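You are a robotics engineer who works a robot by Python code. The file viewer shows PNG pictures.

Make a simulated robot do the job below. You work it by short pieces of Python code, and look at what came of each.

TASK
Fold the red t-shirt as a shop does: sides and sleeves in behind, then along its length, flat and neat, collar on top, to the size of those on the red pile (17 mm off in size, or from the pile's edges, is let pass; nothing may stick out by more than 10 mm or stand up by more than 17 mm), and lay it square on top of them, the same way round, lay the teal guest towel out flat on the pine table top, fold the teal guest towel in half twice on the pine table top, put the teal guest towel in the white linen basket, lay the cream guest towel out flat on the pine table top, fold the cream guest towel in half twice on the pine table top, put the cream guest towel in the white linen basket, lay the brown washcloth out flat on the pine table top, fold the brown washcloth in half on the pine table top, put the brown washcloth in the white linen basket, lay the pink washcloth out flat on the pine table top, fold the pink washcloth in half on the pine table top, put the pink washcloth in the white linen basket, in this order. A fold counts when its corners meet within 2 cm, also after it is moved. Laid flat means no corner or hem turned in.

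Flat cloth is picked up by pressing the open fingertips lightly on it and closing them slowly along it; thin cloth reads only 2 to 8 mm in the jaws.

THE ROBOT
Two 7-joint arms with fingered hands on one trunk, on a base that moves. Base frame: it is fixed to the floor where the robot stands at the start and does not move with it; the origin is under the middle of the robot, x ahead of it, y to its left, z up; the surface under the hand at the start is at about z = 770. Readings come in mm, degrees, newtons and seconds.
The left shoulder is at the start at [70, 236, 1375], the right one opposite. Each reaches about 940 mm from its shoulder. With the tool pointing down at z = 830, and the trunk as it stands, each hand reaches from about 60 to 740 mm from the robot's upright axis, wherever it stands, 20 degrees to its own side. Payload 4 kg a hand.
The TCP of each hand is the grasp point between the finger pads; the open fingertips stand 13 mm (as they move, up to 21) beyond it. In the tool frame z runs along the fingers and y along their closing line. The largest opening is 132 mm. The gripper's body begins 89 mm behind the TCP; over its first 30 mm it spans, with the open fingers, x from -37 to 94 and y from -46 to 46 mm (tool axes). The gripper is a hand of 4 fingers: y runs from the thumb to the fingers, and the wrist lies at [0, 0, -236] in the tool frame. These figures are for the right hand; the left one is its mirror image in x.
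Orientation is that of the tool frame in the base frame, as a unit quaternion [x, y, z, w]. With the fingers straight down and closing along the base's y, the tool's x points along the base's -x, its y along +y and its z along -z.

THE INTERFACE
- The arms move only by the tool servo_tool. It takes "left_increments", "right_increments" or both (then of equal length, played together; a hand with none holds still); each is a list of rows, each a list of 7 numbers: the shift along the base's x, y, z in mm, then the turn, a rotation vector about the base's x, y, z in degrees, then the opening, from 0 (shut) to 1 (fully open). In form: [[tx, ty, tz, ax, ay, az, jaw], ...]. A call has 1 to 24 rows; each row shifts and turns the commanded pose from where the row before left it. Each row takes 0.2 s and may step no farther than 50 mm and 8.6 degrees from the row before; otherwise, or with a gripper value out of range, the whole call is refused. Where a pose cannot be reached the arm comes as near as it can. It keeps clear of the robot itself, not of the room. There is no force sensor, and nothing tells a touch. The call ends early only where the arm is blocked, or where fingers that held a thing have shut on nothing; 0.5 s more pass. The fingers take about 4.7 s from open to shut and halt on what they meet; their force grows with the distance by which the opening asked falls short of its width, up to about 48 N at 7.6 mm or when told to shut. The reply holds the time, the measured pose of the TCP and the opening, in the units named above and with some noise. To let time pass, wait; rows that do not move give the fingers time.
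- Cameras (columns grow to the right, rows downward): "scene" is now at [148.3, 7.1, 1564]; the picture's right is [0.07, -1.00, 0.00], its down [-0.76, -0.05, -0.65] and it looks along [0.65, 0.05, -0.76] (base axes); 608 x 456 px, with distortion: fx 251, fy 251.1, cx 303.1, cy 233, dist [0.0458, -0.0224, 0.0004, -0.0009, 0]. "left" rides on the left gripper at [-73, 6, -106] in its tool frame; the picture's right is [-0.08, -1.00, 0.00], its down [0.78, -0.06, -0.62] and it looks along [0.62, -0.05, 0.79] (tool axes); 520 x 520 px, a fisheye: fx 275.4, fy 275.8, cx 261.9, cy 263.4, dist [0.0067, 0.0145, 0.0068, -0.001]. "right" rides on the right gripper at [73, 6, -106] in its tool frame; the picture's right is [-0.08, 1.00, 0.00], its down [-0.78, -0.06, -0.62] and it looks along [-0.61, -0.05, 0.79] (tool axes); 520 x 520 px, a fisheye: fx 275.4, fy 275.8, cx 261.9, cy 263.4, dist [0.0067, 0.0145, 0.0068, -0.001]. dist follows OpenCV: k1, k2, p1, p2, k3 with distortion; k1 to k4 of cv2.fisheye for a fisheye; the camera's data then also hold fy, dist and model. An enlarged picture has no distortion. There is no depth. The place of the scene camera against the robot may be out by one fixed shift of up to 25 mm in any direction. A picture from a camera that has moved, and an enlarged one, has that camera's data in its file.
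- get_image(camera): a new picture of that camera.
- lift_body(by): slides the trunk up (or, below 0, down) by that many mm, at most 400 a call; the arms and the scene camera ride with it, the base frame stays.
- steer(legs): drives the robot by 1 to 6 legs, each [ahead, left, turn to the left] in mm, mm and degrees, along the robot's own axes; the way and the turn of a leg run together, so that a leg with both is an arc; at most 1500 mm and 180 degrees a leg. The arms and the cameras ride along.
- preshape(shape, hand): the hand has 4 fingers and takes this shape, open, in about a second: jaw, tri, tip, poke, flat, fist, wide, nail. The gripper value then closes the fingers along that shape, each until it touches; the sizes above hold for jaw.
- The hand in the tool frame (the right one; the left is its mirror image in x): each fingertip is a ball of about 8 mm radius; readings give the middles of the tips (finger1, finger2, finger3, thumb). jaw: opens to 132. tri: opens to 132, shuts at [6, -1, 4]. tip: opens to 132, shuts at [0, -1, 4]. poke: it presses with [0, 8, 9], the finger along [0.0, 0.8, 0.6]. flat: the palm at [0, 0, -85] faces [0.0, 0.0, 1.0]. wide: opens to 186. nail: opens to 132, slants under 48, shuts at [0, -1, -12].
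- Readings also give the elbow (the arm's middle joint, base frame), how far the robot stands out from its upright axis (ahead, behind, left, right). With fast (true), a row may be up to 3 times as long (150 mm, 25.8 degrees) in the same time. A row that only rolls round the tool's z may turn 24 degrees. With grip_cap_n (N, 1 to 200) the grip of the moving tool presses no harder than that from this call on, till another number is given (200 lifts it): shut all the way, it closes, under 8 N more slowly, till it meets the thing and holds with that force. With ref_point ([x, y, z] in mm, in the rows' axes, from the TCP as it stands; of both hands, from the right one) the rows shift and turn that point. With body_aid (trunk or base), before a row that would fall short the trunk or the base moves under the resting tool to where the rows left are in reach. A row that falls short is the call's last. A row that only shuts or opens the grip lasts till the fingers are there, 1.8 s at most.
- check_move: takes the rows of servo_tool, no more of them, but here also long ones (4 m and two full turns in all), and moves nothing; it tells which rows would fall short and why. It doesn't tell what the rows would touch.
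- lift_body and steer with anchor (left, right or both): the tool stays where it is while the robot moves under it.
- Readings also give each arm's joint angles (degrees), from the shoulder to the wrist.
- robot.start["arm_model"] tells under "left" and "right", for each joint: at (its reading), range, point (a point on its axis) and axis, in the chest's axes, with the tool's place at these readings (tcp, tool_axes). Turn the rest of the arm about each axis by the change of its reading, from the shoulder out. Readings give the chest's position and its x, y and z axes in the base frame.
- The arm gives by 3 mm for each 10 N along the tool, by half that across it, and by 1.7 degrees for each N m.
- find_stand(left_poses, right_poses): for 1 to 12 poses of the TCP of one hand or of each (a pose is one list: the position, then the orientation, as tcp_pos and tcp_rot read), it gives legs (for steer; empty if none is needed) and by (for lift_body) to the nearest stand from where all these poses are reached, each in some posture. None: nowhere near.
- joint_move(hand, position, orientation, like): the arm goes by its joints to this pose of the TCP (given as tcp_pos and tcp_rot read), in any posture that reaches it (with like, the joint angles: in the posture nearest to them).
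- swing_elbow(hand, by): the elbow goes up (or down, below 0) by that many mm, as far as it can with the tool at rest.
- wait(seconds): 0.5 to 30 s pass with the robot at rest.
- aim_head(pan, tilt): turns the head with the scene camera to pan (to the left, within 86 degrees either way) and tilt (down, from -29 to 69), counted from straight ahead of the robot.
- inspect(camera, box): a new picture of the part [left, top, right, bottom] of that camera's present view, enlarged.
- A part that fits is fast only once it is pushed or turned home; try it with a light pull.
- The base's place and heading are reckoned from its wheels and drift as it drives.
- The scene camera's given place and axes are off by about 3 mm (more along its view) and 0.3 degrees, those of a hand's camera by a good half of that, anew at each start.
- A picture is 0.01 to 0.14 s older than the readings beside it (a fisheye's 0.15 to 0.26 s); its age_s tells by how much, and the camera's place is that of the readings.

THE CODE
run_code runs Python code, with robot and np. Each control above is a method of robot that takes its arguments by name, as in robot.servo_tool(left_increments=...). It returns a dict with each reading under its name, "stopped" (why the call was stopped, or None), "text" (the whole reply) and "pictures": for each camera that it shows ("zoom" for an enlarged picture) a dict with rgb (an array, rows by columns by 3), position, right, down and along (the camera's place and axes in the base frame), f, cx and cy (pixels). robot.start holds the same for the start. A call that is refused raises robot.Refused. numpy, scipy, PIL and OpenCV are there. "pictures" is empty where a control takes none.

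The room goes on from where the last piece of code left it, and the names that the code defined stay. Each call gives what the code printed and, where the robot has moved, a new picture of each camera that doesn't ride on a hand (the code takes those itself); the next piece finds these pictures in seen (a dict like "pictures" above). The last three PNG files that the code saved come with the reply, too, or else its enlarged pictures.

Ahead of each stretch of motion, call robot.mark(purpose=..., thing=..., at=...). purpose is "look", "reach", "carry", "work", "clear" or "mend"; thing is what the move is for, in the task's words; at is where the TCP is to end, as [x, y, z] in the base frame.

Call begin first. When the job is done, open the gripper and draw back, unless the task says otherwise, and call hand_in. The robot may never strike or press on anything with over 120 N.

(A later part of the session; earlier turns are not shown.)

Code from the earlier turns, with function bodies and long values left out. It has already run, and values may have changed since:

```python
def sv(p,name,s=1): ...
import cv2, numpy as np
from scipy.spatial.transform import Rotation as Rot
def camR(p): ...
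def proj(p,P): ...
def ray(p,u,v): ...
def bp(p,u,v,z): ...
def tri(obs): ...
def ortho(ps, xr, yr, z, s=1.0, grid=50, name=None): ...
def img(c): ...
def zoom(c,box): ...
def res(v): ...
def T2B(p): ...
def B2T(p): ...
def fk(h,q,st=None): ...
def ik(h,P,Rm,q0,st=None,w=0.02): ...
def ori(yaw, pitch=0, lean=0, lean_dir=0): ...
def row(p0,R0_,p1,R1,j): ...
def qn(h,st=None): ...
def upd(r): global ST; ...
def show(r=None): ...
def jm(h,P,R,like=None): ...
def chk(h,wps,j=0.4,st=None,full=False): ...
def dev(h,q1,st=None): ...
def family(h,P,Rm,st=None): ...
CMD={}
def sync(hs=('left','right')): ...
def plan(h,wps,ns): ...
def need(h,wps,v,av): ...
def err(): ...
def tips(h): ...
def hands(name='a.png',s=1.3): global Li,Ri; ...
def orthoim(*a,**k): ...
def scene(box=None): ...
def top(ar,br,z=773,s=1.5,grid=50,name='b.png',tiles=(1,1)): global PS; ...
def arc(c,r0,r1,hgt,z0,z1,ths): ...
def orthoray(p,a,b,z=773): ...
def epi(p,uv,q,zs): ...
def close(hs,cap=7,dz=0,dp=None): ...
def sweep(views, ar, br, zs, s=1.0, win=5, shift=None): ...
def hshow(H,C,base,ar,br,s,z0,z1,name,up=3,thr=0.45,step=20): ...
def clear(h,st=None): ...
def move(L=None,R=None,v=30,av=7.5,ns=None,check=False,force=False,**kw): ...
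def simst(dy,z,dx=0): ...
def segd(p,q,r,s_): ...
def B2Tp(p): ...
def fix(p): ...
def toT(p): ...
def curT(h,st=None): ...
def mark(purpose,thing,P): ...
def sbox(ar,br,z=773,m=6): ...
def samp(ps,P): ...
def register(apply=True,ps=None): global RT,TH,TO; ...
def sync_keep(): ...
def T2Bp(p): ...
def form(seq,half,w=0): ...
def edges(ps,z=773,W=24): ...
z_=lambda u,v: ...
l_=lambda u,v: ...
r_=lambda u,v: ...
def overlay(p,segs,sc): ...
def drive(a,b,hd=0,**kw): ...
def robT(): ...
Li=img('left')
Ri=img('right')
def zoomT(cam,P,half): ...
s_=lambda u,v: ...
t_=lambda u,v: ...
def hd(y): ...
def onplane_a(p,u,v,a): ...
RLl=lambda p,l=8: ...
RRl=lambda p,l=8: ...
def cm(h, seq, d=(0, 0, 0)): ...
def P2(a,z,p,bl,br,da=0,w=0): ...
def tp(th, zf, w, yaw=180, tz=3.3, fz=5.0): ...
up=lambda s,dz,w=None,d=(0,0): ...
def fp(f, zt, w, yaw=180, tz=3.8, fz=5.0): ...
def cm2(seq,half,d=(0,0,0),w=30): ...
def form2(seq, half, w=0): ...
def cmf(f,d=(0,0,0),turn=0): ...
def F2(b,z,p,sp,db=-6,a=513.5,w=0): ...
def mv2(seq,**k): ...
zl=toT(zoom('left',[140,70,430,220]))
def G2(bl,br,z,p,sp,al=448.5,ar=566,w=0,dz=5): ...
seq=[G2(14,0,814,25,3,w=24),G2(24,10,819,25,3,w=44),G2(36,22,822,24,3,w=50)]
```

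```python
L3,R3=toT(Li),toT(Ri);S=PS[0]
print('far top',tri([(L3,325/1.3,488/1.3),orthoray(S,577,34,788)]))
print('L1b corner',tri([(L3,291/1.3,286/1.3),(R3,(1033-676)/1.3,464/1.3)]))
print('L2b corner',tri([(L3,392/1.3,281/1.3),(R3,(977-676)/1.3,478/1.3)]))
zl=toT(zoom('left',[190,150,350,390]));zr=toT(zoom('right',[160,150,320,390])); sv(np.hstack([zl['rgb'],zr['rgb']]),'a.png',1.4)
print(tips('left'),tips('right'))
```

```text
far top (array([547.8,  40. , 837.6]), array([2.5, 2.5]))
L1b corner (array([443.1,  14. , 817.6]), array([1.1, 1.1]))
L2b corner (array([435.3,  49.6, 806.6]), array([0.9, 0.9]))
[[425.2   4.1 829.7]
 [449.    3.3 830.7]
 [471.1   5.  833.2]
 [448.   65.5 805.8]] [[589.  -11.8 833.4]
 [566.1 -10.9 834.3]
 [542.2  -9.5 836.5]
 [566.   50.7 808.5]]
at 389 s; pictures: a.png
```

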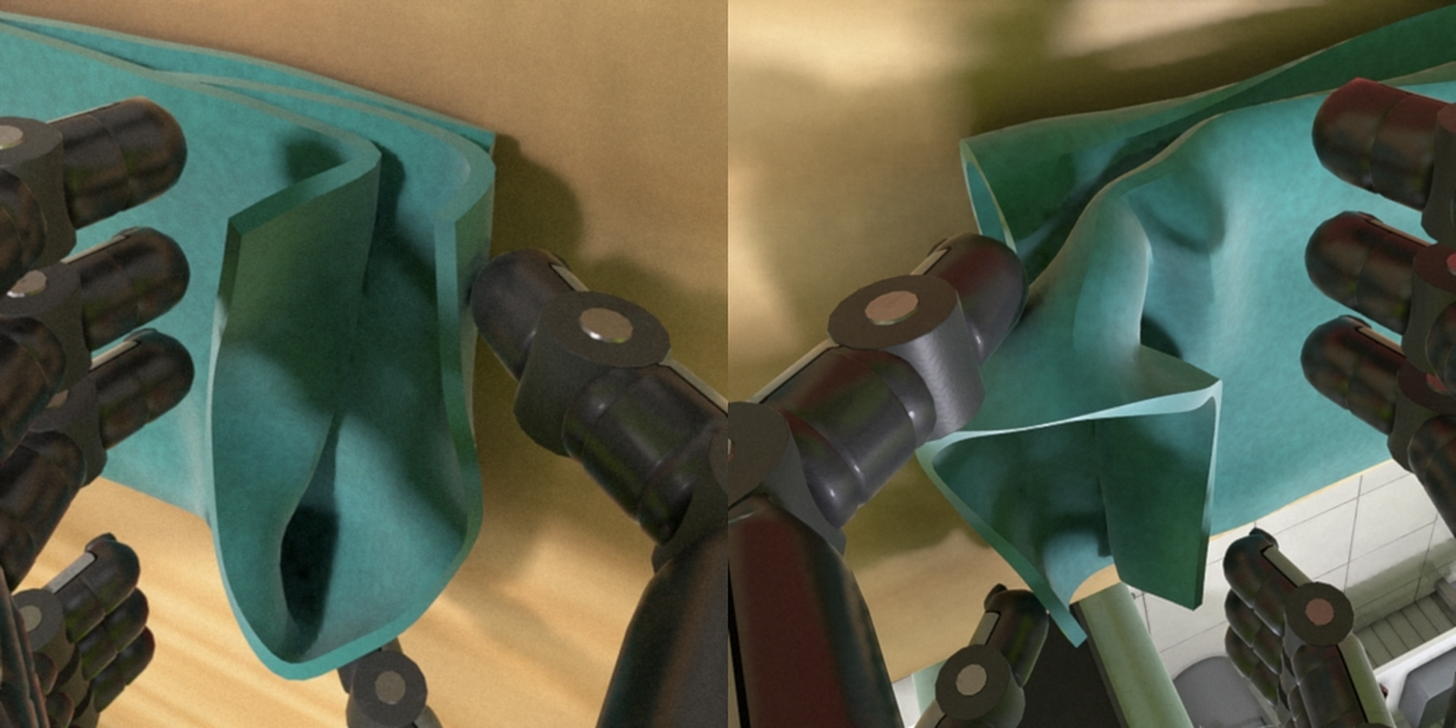

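```python
mark('mend','teal guest towel',(449,36,803))
seq=[G2(32,24,815,14,3,449,560,w=52,dz=10),G2(35,28,802,4,3,449,557,w=50,dz=17)]
print(cmf(dict(L=[s[0] for s in seq],R=[s[1] for s in seq])))
mv2(seq,v=10)
hands('b.png')
close(['left','right'])
hands('a.png')
```

```text
ok
left T [449.   34.2 802.6] err [-0.  -0.8  0.6] ang 0.1 w 50.7 q [80, 3, -112, 92, -64, -14, 87]
right T [556.6  27.5 819. ] err [-0.4 -0.5 -0. ] ang 0.3 w 49.6 q [90, 7, -123, 76, -62, 9, -108]
left T [448.8  34.1 802.8] err [-0.2 -0.9  0.8] ang 0.2 w 12.9 q [80, 3, -112, 92, -64, -14, 87]
right T [556.7  27.2 819. ] err [-0.3 -0.8 -0. ] ang 0.1 w 10.7 q [90, 7, -123, 76, -62, 9, -108]
left w 11.5 [[-23.4, 9.7, 4.1], [0.1, 12.7, 3.5], [22.9, 12.3, 4.0], [0.1, -9.2, 1.1]]
right w 8.9 [[23.7, 8.6, 3.7], [0.1, 12.1, 5.4], [-23.2, 9.3, 3.9], [-0.2, -9.4, 0.3]]
at 396 s; pictures: scene, b.png, a.png
```

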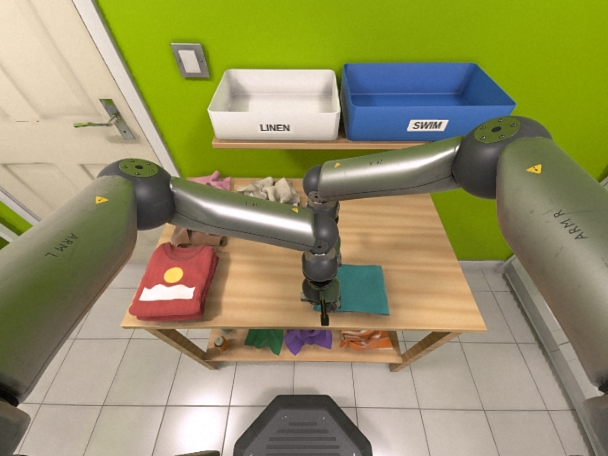

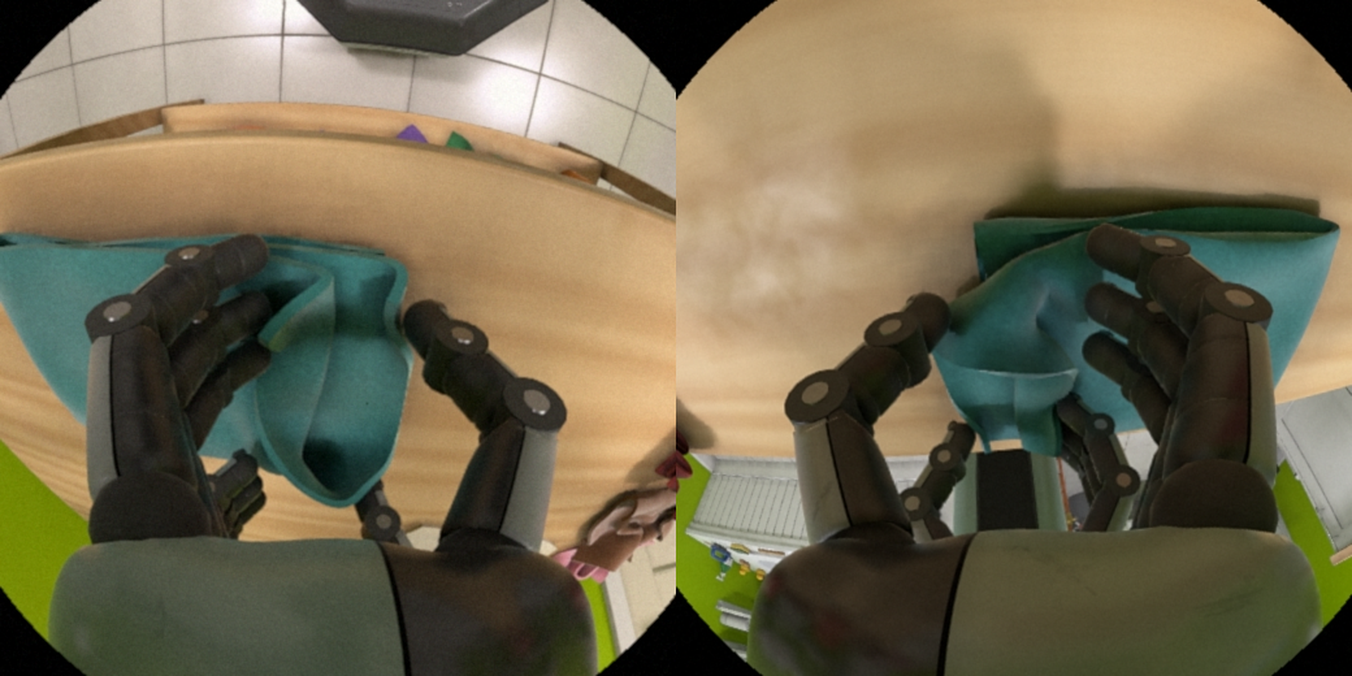

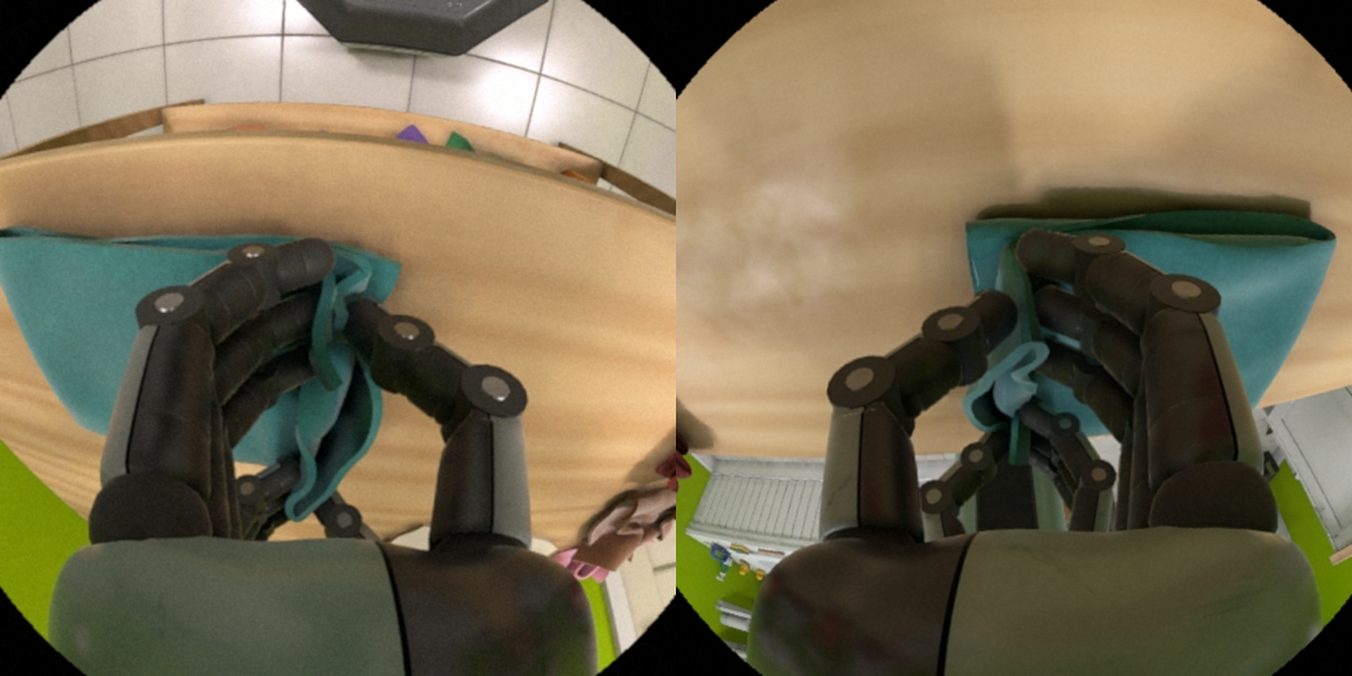

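```python
zl=toT(zoom('left',[195,170,335,310]));zr=toT(zoom('right',[190,250,330,390])); sv(np.hstack([zl['rgb'],zr['rgb']]),'a.png',1.4)
Z=scene(sbox((410,470),(-10,70),800));sv(Z,'b.png',1.5)
```

```text
at 396 s; pictures: a.png, b.png
```

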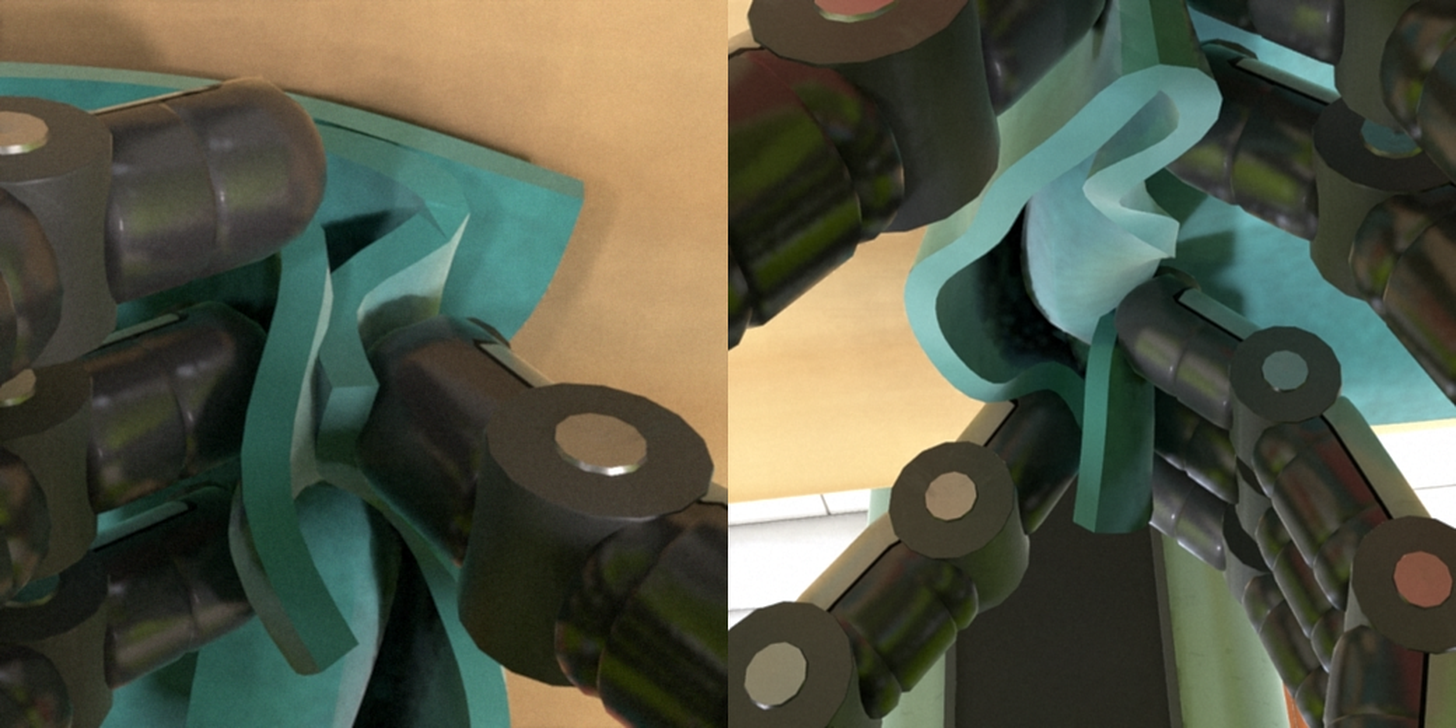

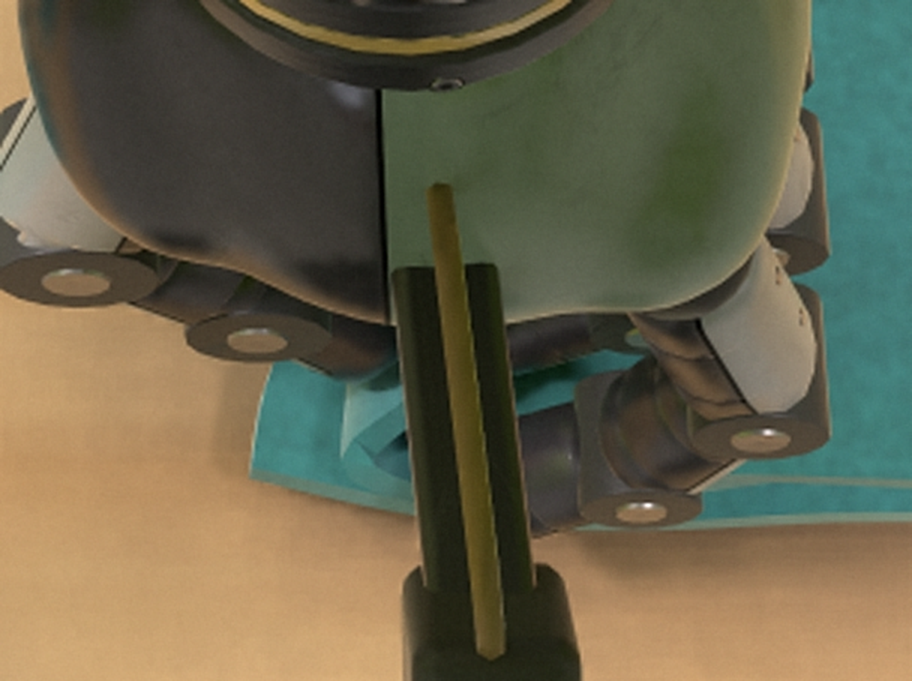

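```python
s1=G2(44,32,803,8,3,448,559,w=20,dz=16);s2=G2(56,38,803,12,3,448,560,w=34,dz=15)
move(L=[s1[0],s2[0]],R=[(s1[1][0],s1[1][1],0),(s2[1][0],s2[1][1],0)],ns=[3,4])
hands('a.png')
zl=toT(zoom('left',[195,170,335,310]));zr=toT(zoom('right',[190,250,330,390])); sv(np.hstack([zl['rgb'],zr['rgb']]),'b.png',1.4)
```

```text
left T [447.5  56.  802.5] err [-0.5  0.  -0.5] ang 0.2 w 32.2 q [79, 14, -112, 100, -55, -16, 81]
right T [559.   37.8 818.1] err [-1.  -0.2  0.1] ang 0.1 w 8.1 q [89, -3, -126, 68, -68, 11, -107]
at 398 s; pictures: scene, a.png, b.png
```

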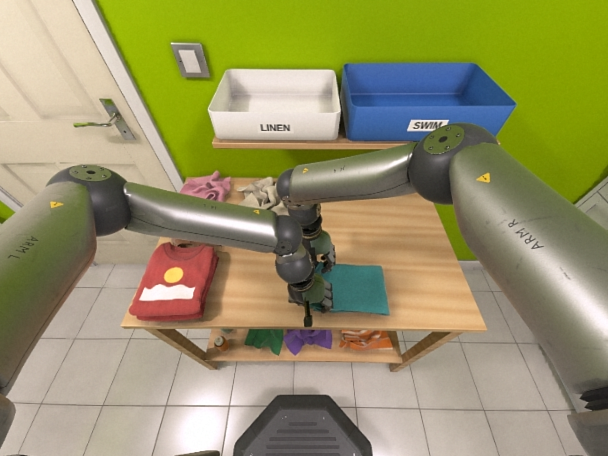

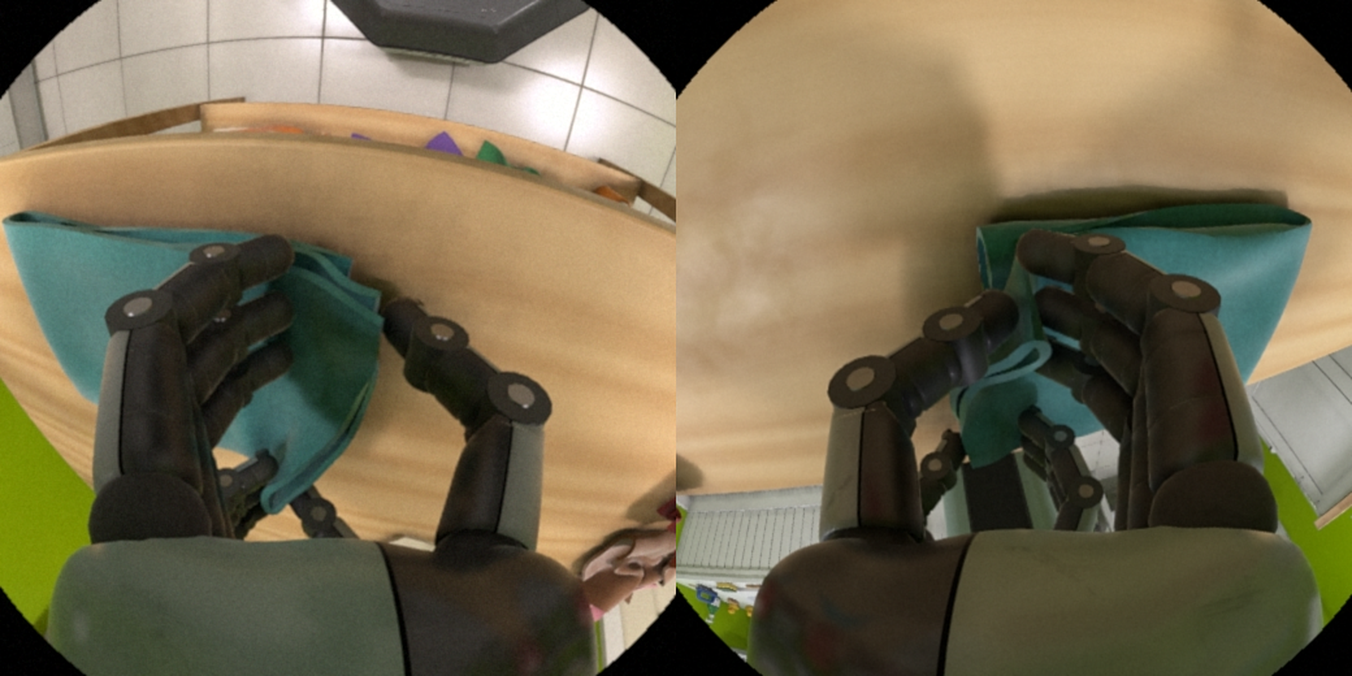

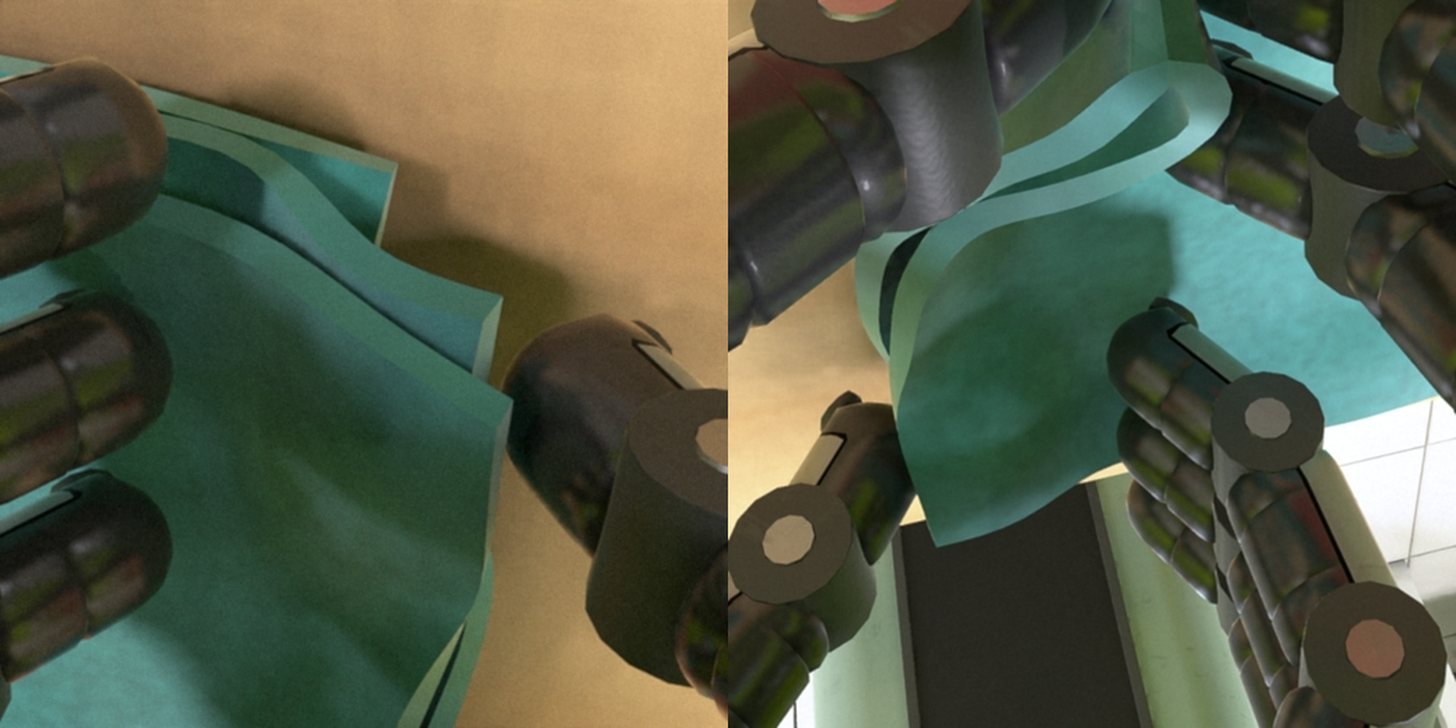

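```python
def thp(th,p,w,yaw=270,sp=0,tz=3.0):
    R=ori(yaw,p);R=Rot.from_rotvec(R[:,1]*np.radians(sp)).as_matrix()@R
    return (np.array(th,float)-R@np.array([0,-(9+w/2),tz]),R,w)
Lw=[thp((452,81,786),26,34,sp=2),thp((454,66,786),40,30,sp=2)]
print([l[0] for l in Lw],cmf(dict(L=Lw)))
move(L=Lw,v=8)
zl=toT(zoom('left',[195,170,335,310]));sv(zl,'b.png',1.4)
P=thp((454,63,787),40,6,sp=2)[0]
close(['left'],dp={'left':P-CMD['left'][0]})
hands('a.png')
zl=toT(zoom('left',[195,170,335,310]));zr=toT(zoom('right',[170,270,310,410])); sv(np.hstack([zl['rgb'],zr['rgb']]),'c.png',1.4)
```

```text
[array([451.9,  58.9, 800.1]), array([453.9,  49.5, 803.7])] ok
left T [453.5  50.  804. ] err [-0.4  0.4  0.3] ang 0.1 w 30.0 q [69, 33, -111, 102, -24, -6, 57]
right T [559.3  38.2 818.2] err [-0.7  0.2  0.2] ang 0.1 w 8.1 q [89, -3, -126, 68, -68, 11, -107]
left T [453.5  55.3 796.9] err [-0.3 -0.4 -0.1] ang 0.1 w 0.0 q [69, 33, -111, 102, -24, -5, 56]
right T [559.2  37.8 818.2] err [-0.8 -0.2  0.2] ang 0.1 w 8.1 q [89, -3, -126, 68, -68, 11, -107]
left w 0.0 [[-23.1, -0.8, 5.3], [0.2, 9.7, 6.0], [22.6, 5.0, 5.2], [-0.5, -12.8, 4.6]]
at 402 s; pictures: scene, b.png, a.png, c.png
```

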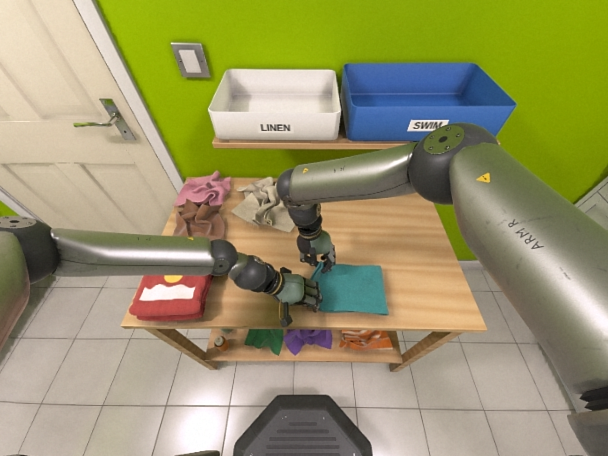

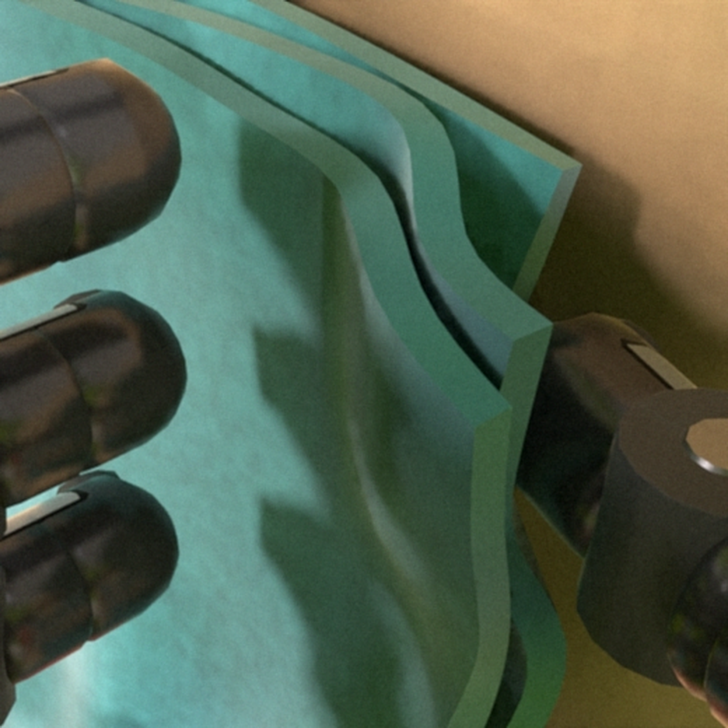

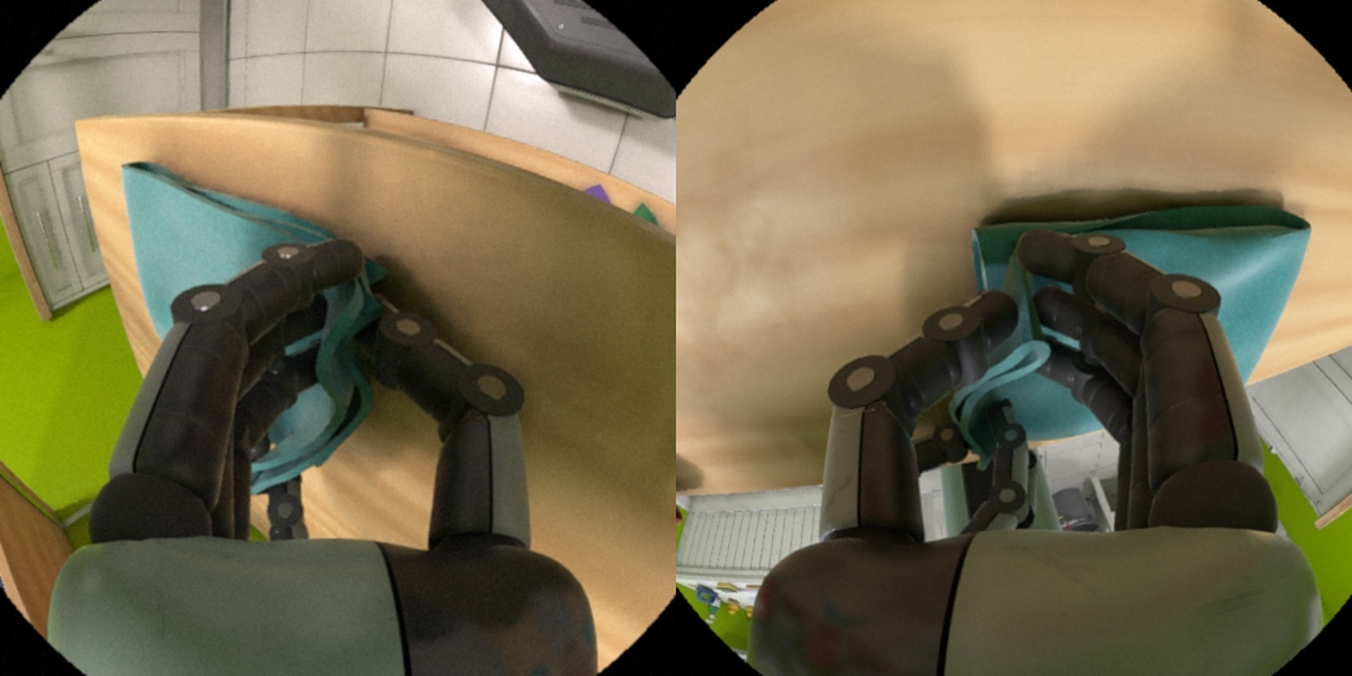

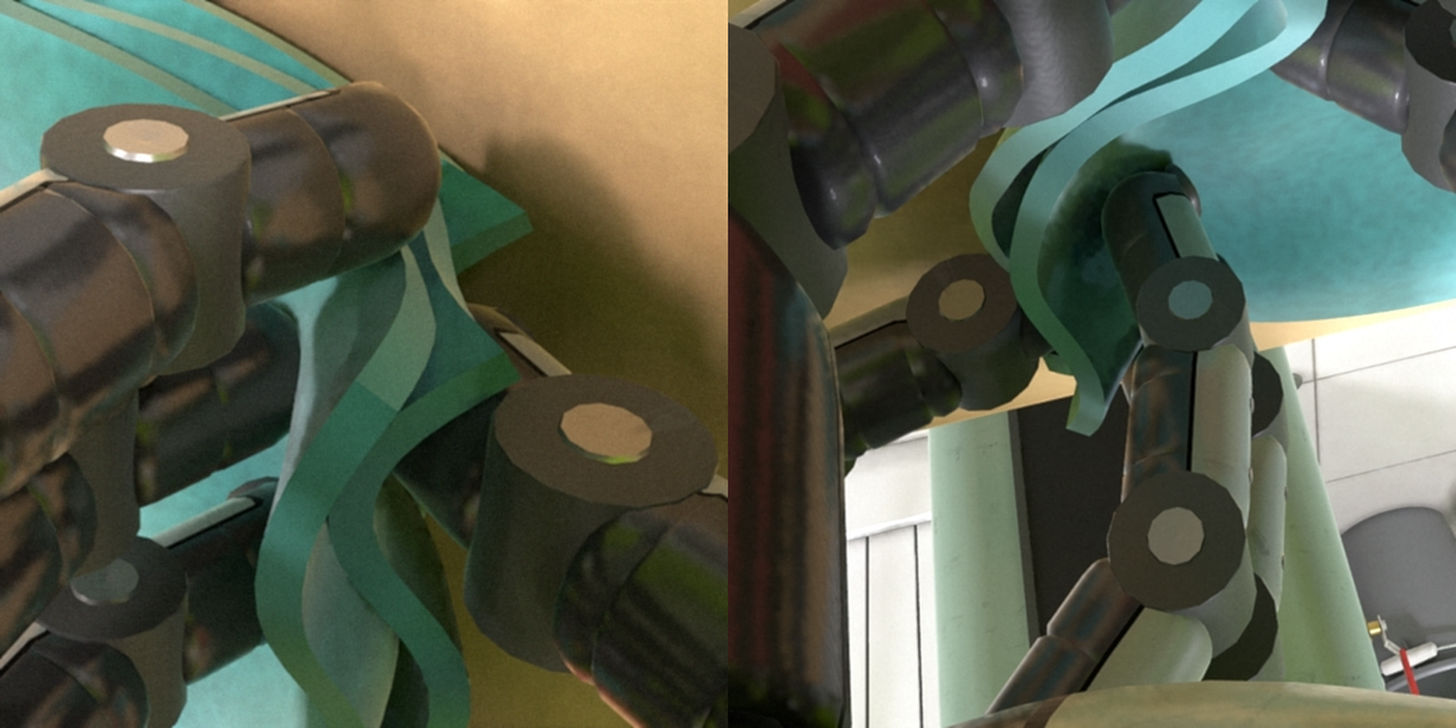

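```python
mark('mend','teal guest towel',(452,-185,980))
seq=[G2(40,24,830,25,4,453,561,dz=8),G2(-15,-27,905,12,7,452,562,dz=2),G2(-78,-88,975,5,9,452,562,dz=0)]
print(cmf(dict(L=[s[0] for s in seq],R=[s[1] for s in seq])))
mv2(seq,v=[14,22,22])
hands('a.png')
```

```text
ok
left T [452.4 -79.6 974.5] err [ 0.4 -1.6 -0.5] ang 0.3 w 0.0 q [100, -12, -102, 91, -72, 0, 103]
right T [561.2 -89.6 974.5] err [-0.8 -1.6 -0.5] ang 0.3 w 6.7 q [109, 22, -124, 88, -72, 25, -116]
at 406 s; pictures: scene, a.png
```

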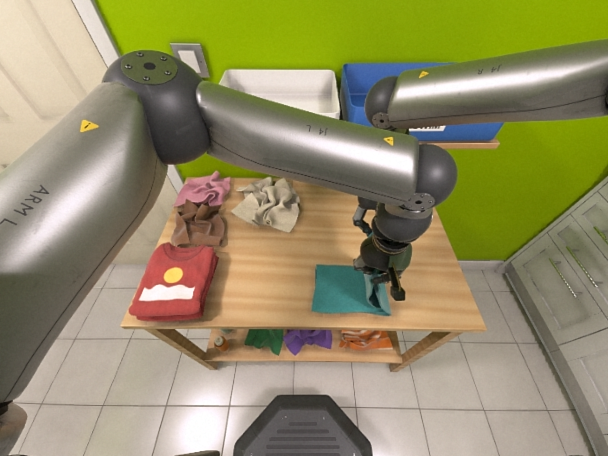

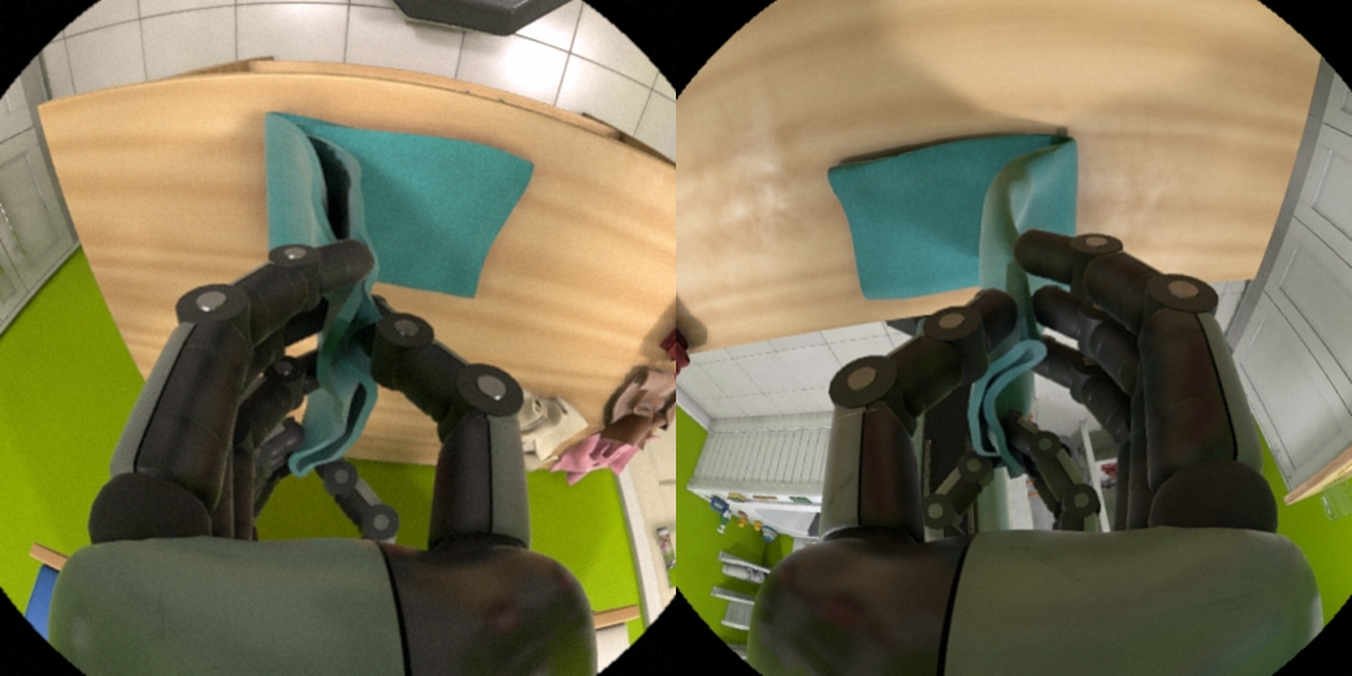

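```python
drive(24,-13,0)
def relG(db,z,p,sp,al=452,ar=568,dbr=-10,dz=0,w=0):
    return G2(db,db+dbr,z,p,sp,al,ar,w,dz)
err()
b0=curT('left')[0][1]
seq=[relG(b0,935,3,8),relG(b0+5,905,5,8),relG(b0+22,882,8,7)]
mv2(seq,v=14)
hands('a.png')
sv(np.hstack([orthoim(toT(Li),(400,600),(-240,80),783,2.2,grid=20),orthoim(toT(Ri),(420,620),(-240,80),783,2.2,grid=20)]),'c.png',1)
```

```text
leg [   5.5 -101.9   -0.5] stopped None now [ 22.7 -19.3   0.3]
left T [ 457.2 -187.9  974.4] err [0. 0. 0.] ang 0.0 w 0.0 q [100, -12, -102, 91, -72, 0, 103]
right T [ 566.  -198.8  974.6] err [0. 0. 0.] ang 0.0 w 6.7 q [110, 22, -124, 89, -72, 24, -116]
left T [ 451.9 -164.3  881.9] err [-0.1  1.6 -0.1] ang 0.2 w 0.0 q [91, -8, -110, 92, -63, -8, 100]
right T [ 568.1 -174.3  881.7] err [ 0.1  1.6 -0.3] ang 0.2 w 6.3 q [99, 15, -127, 83, -67, 16, -113]
at 410 s; pictures: scene, a.png, c.png
```

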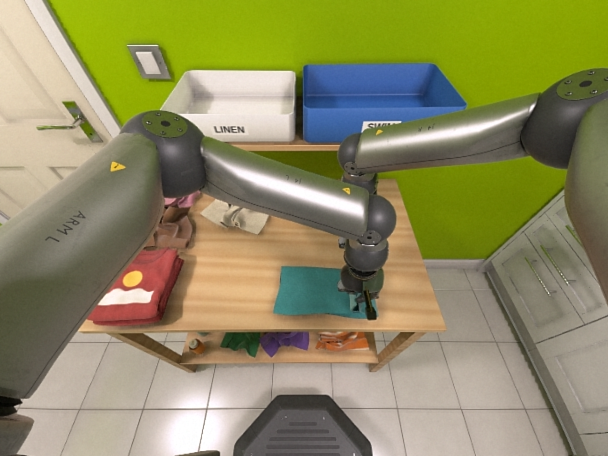

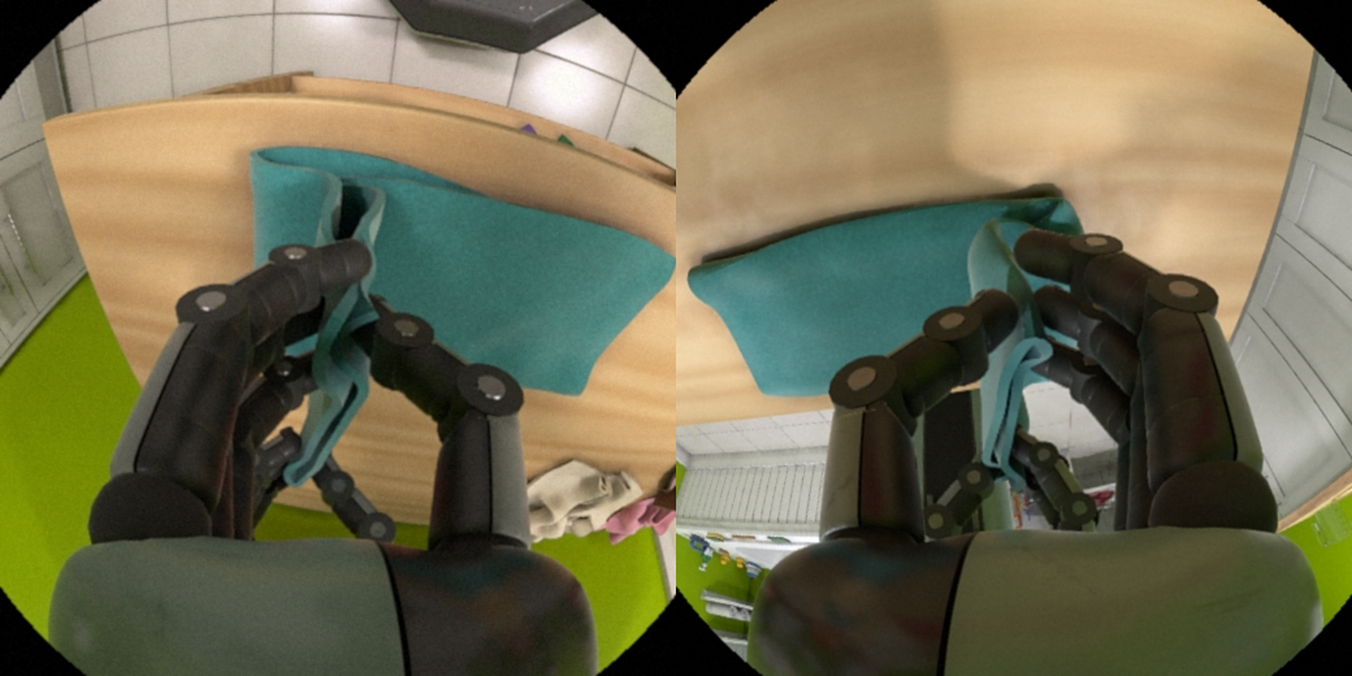

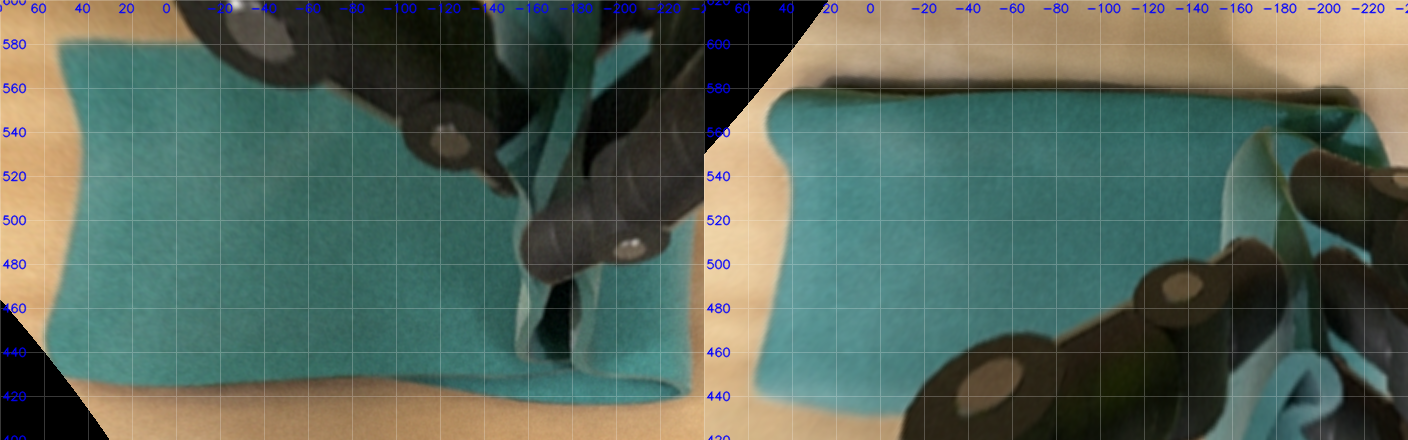

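```python
mark('work','teal guest towel',(450,32,808))
drive(23,89,0)
v=register(True)
err()
hands('a.png')
sv(np.hstack([orthoim(toT(Li),(400,600),(-220,80),783,2.3,grid=20),orthoim(toT(Ri),(420,620),(-220,80),783,2.3,grid=20)]),'c.png',1)
```

```text
leg [  0.7 108.   -0.3] stopped None now [26.2 90.6  0.2]
edges {'R': 49, 'L': 15, 'F': 17} da,db,mrad,dw [0.5 2.7 5.1 1.2] mad 0.24
left T [450.8 -59.3 882. ] err [0. 0. 0.] ang 0.0 w 0.0 q [91, -8, -110, 92, -63, -8, 100]
right T [566.7 -70.  882. ] err [0. 0. 0.] ang 0.0 w 6.3 q [99, 15, -127, 83, -67, 16, -113]
at 412 s; pictures: scene, a.png, c.png
```

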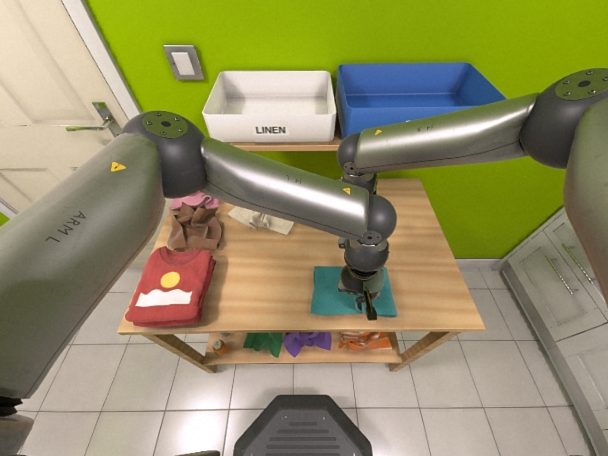

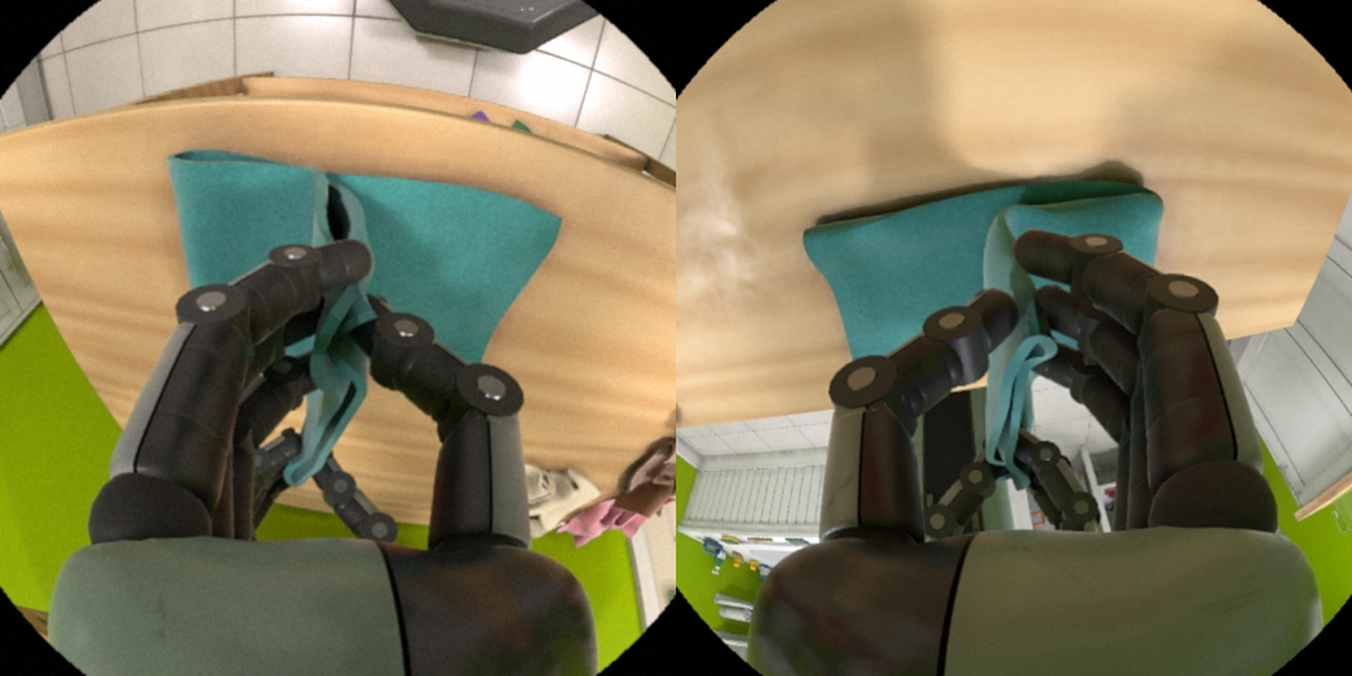

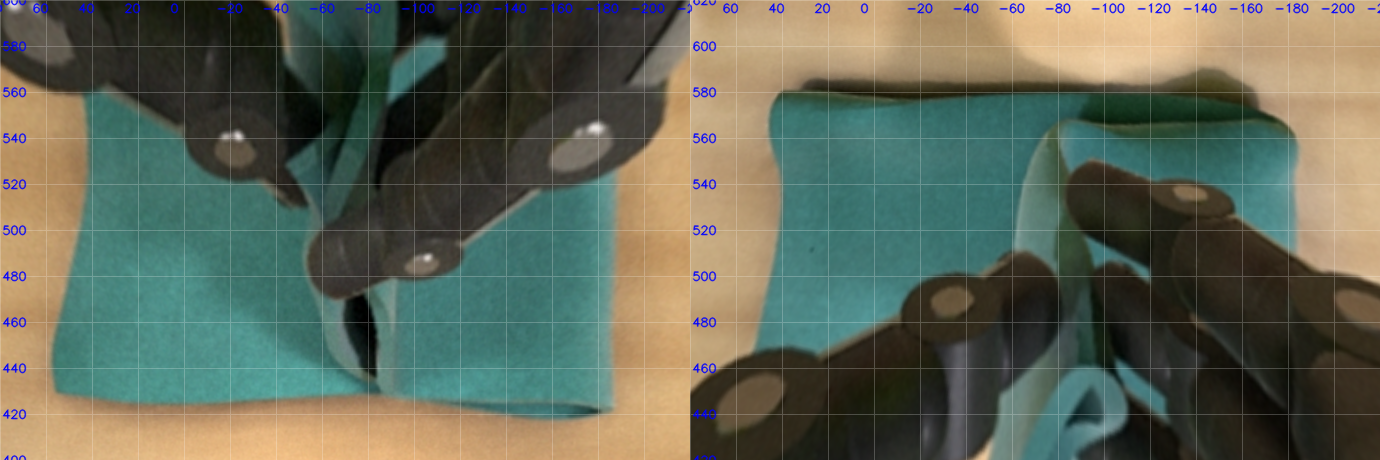

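```python
seq=[G2(-25,-38,845,16,6,448,566,dz=3),G2(10,-6,815,26,4,445,566,dz=6),G2(28,11,805,30,3,445,566,dz=7)]
print(cmf(dict(L=[s[0] for s in seq],R=[s[1] for s in seq])))
mv2(seq,v=[16,14,8])
hands('a.png')
sv(np.hstack([orthoim(toT(Li),(400,600),(-200,80),790,2.5,grid=20),orthoim(toT(Ri),(420,620),(-200,80),792,2.5,grid=20)]),'c.png',1)
top((370,680),(-300,180),z=788,s=2.2,grid=50,tiles=(1,2));
```

```text
ok
left T [445.2  28.9 806.2] err [0.2 0.9 1.2] ang 0.5 w 0.0 q [79, 22, -119, 105, -28, -15, 73]
right T [565.4  14.2 812.1] err [-0.6  3.2  0.1] ang 0.3 w 5.2 q [83, -21, -141, 46, -79, 20, -112]
at 415 s; pictures: scene, a.png, c.png, b.png
```

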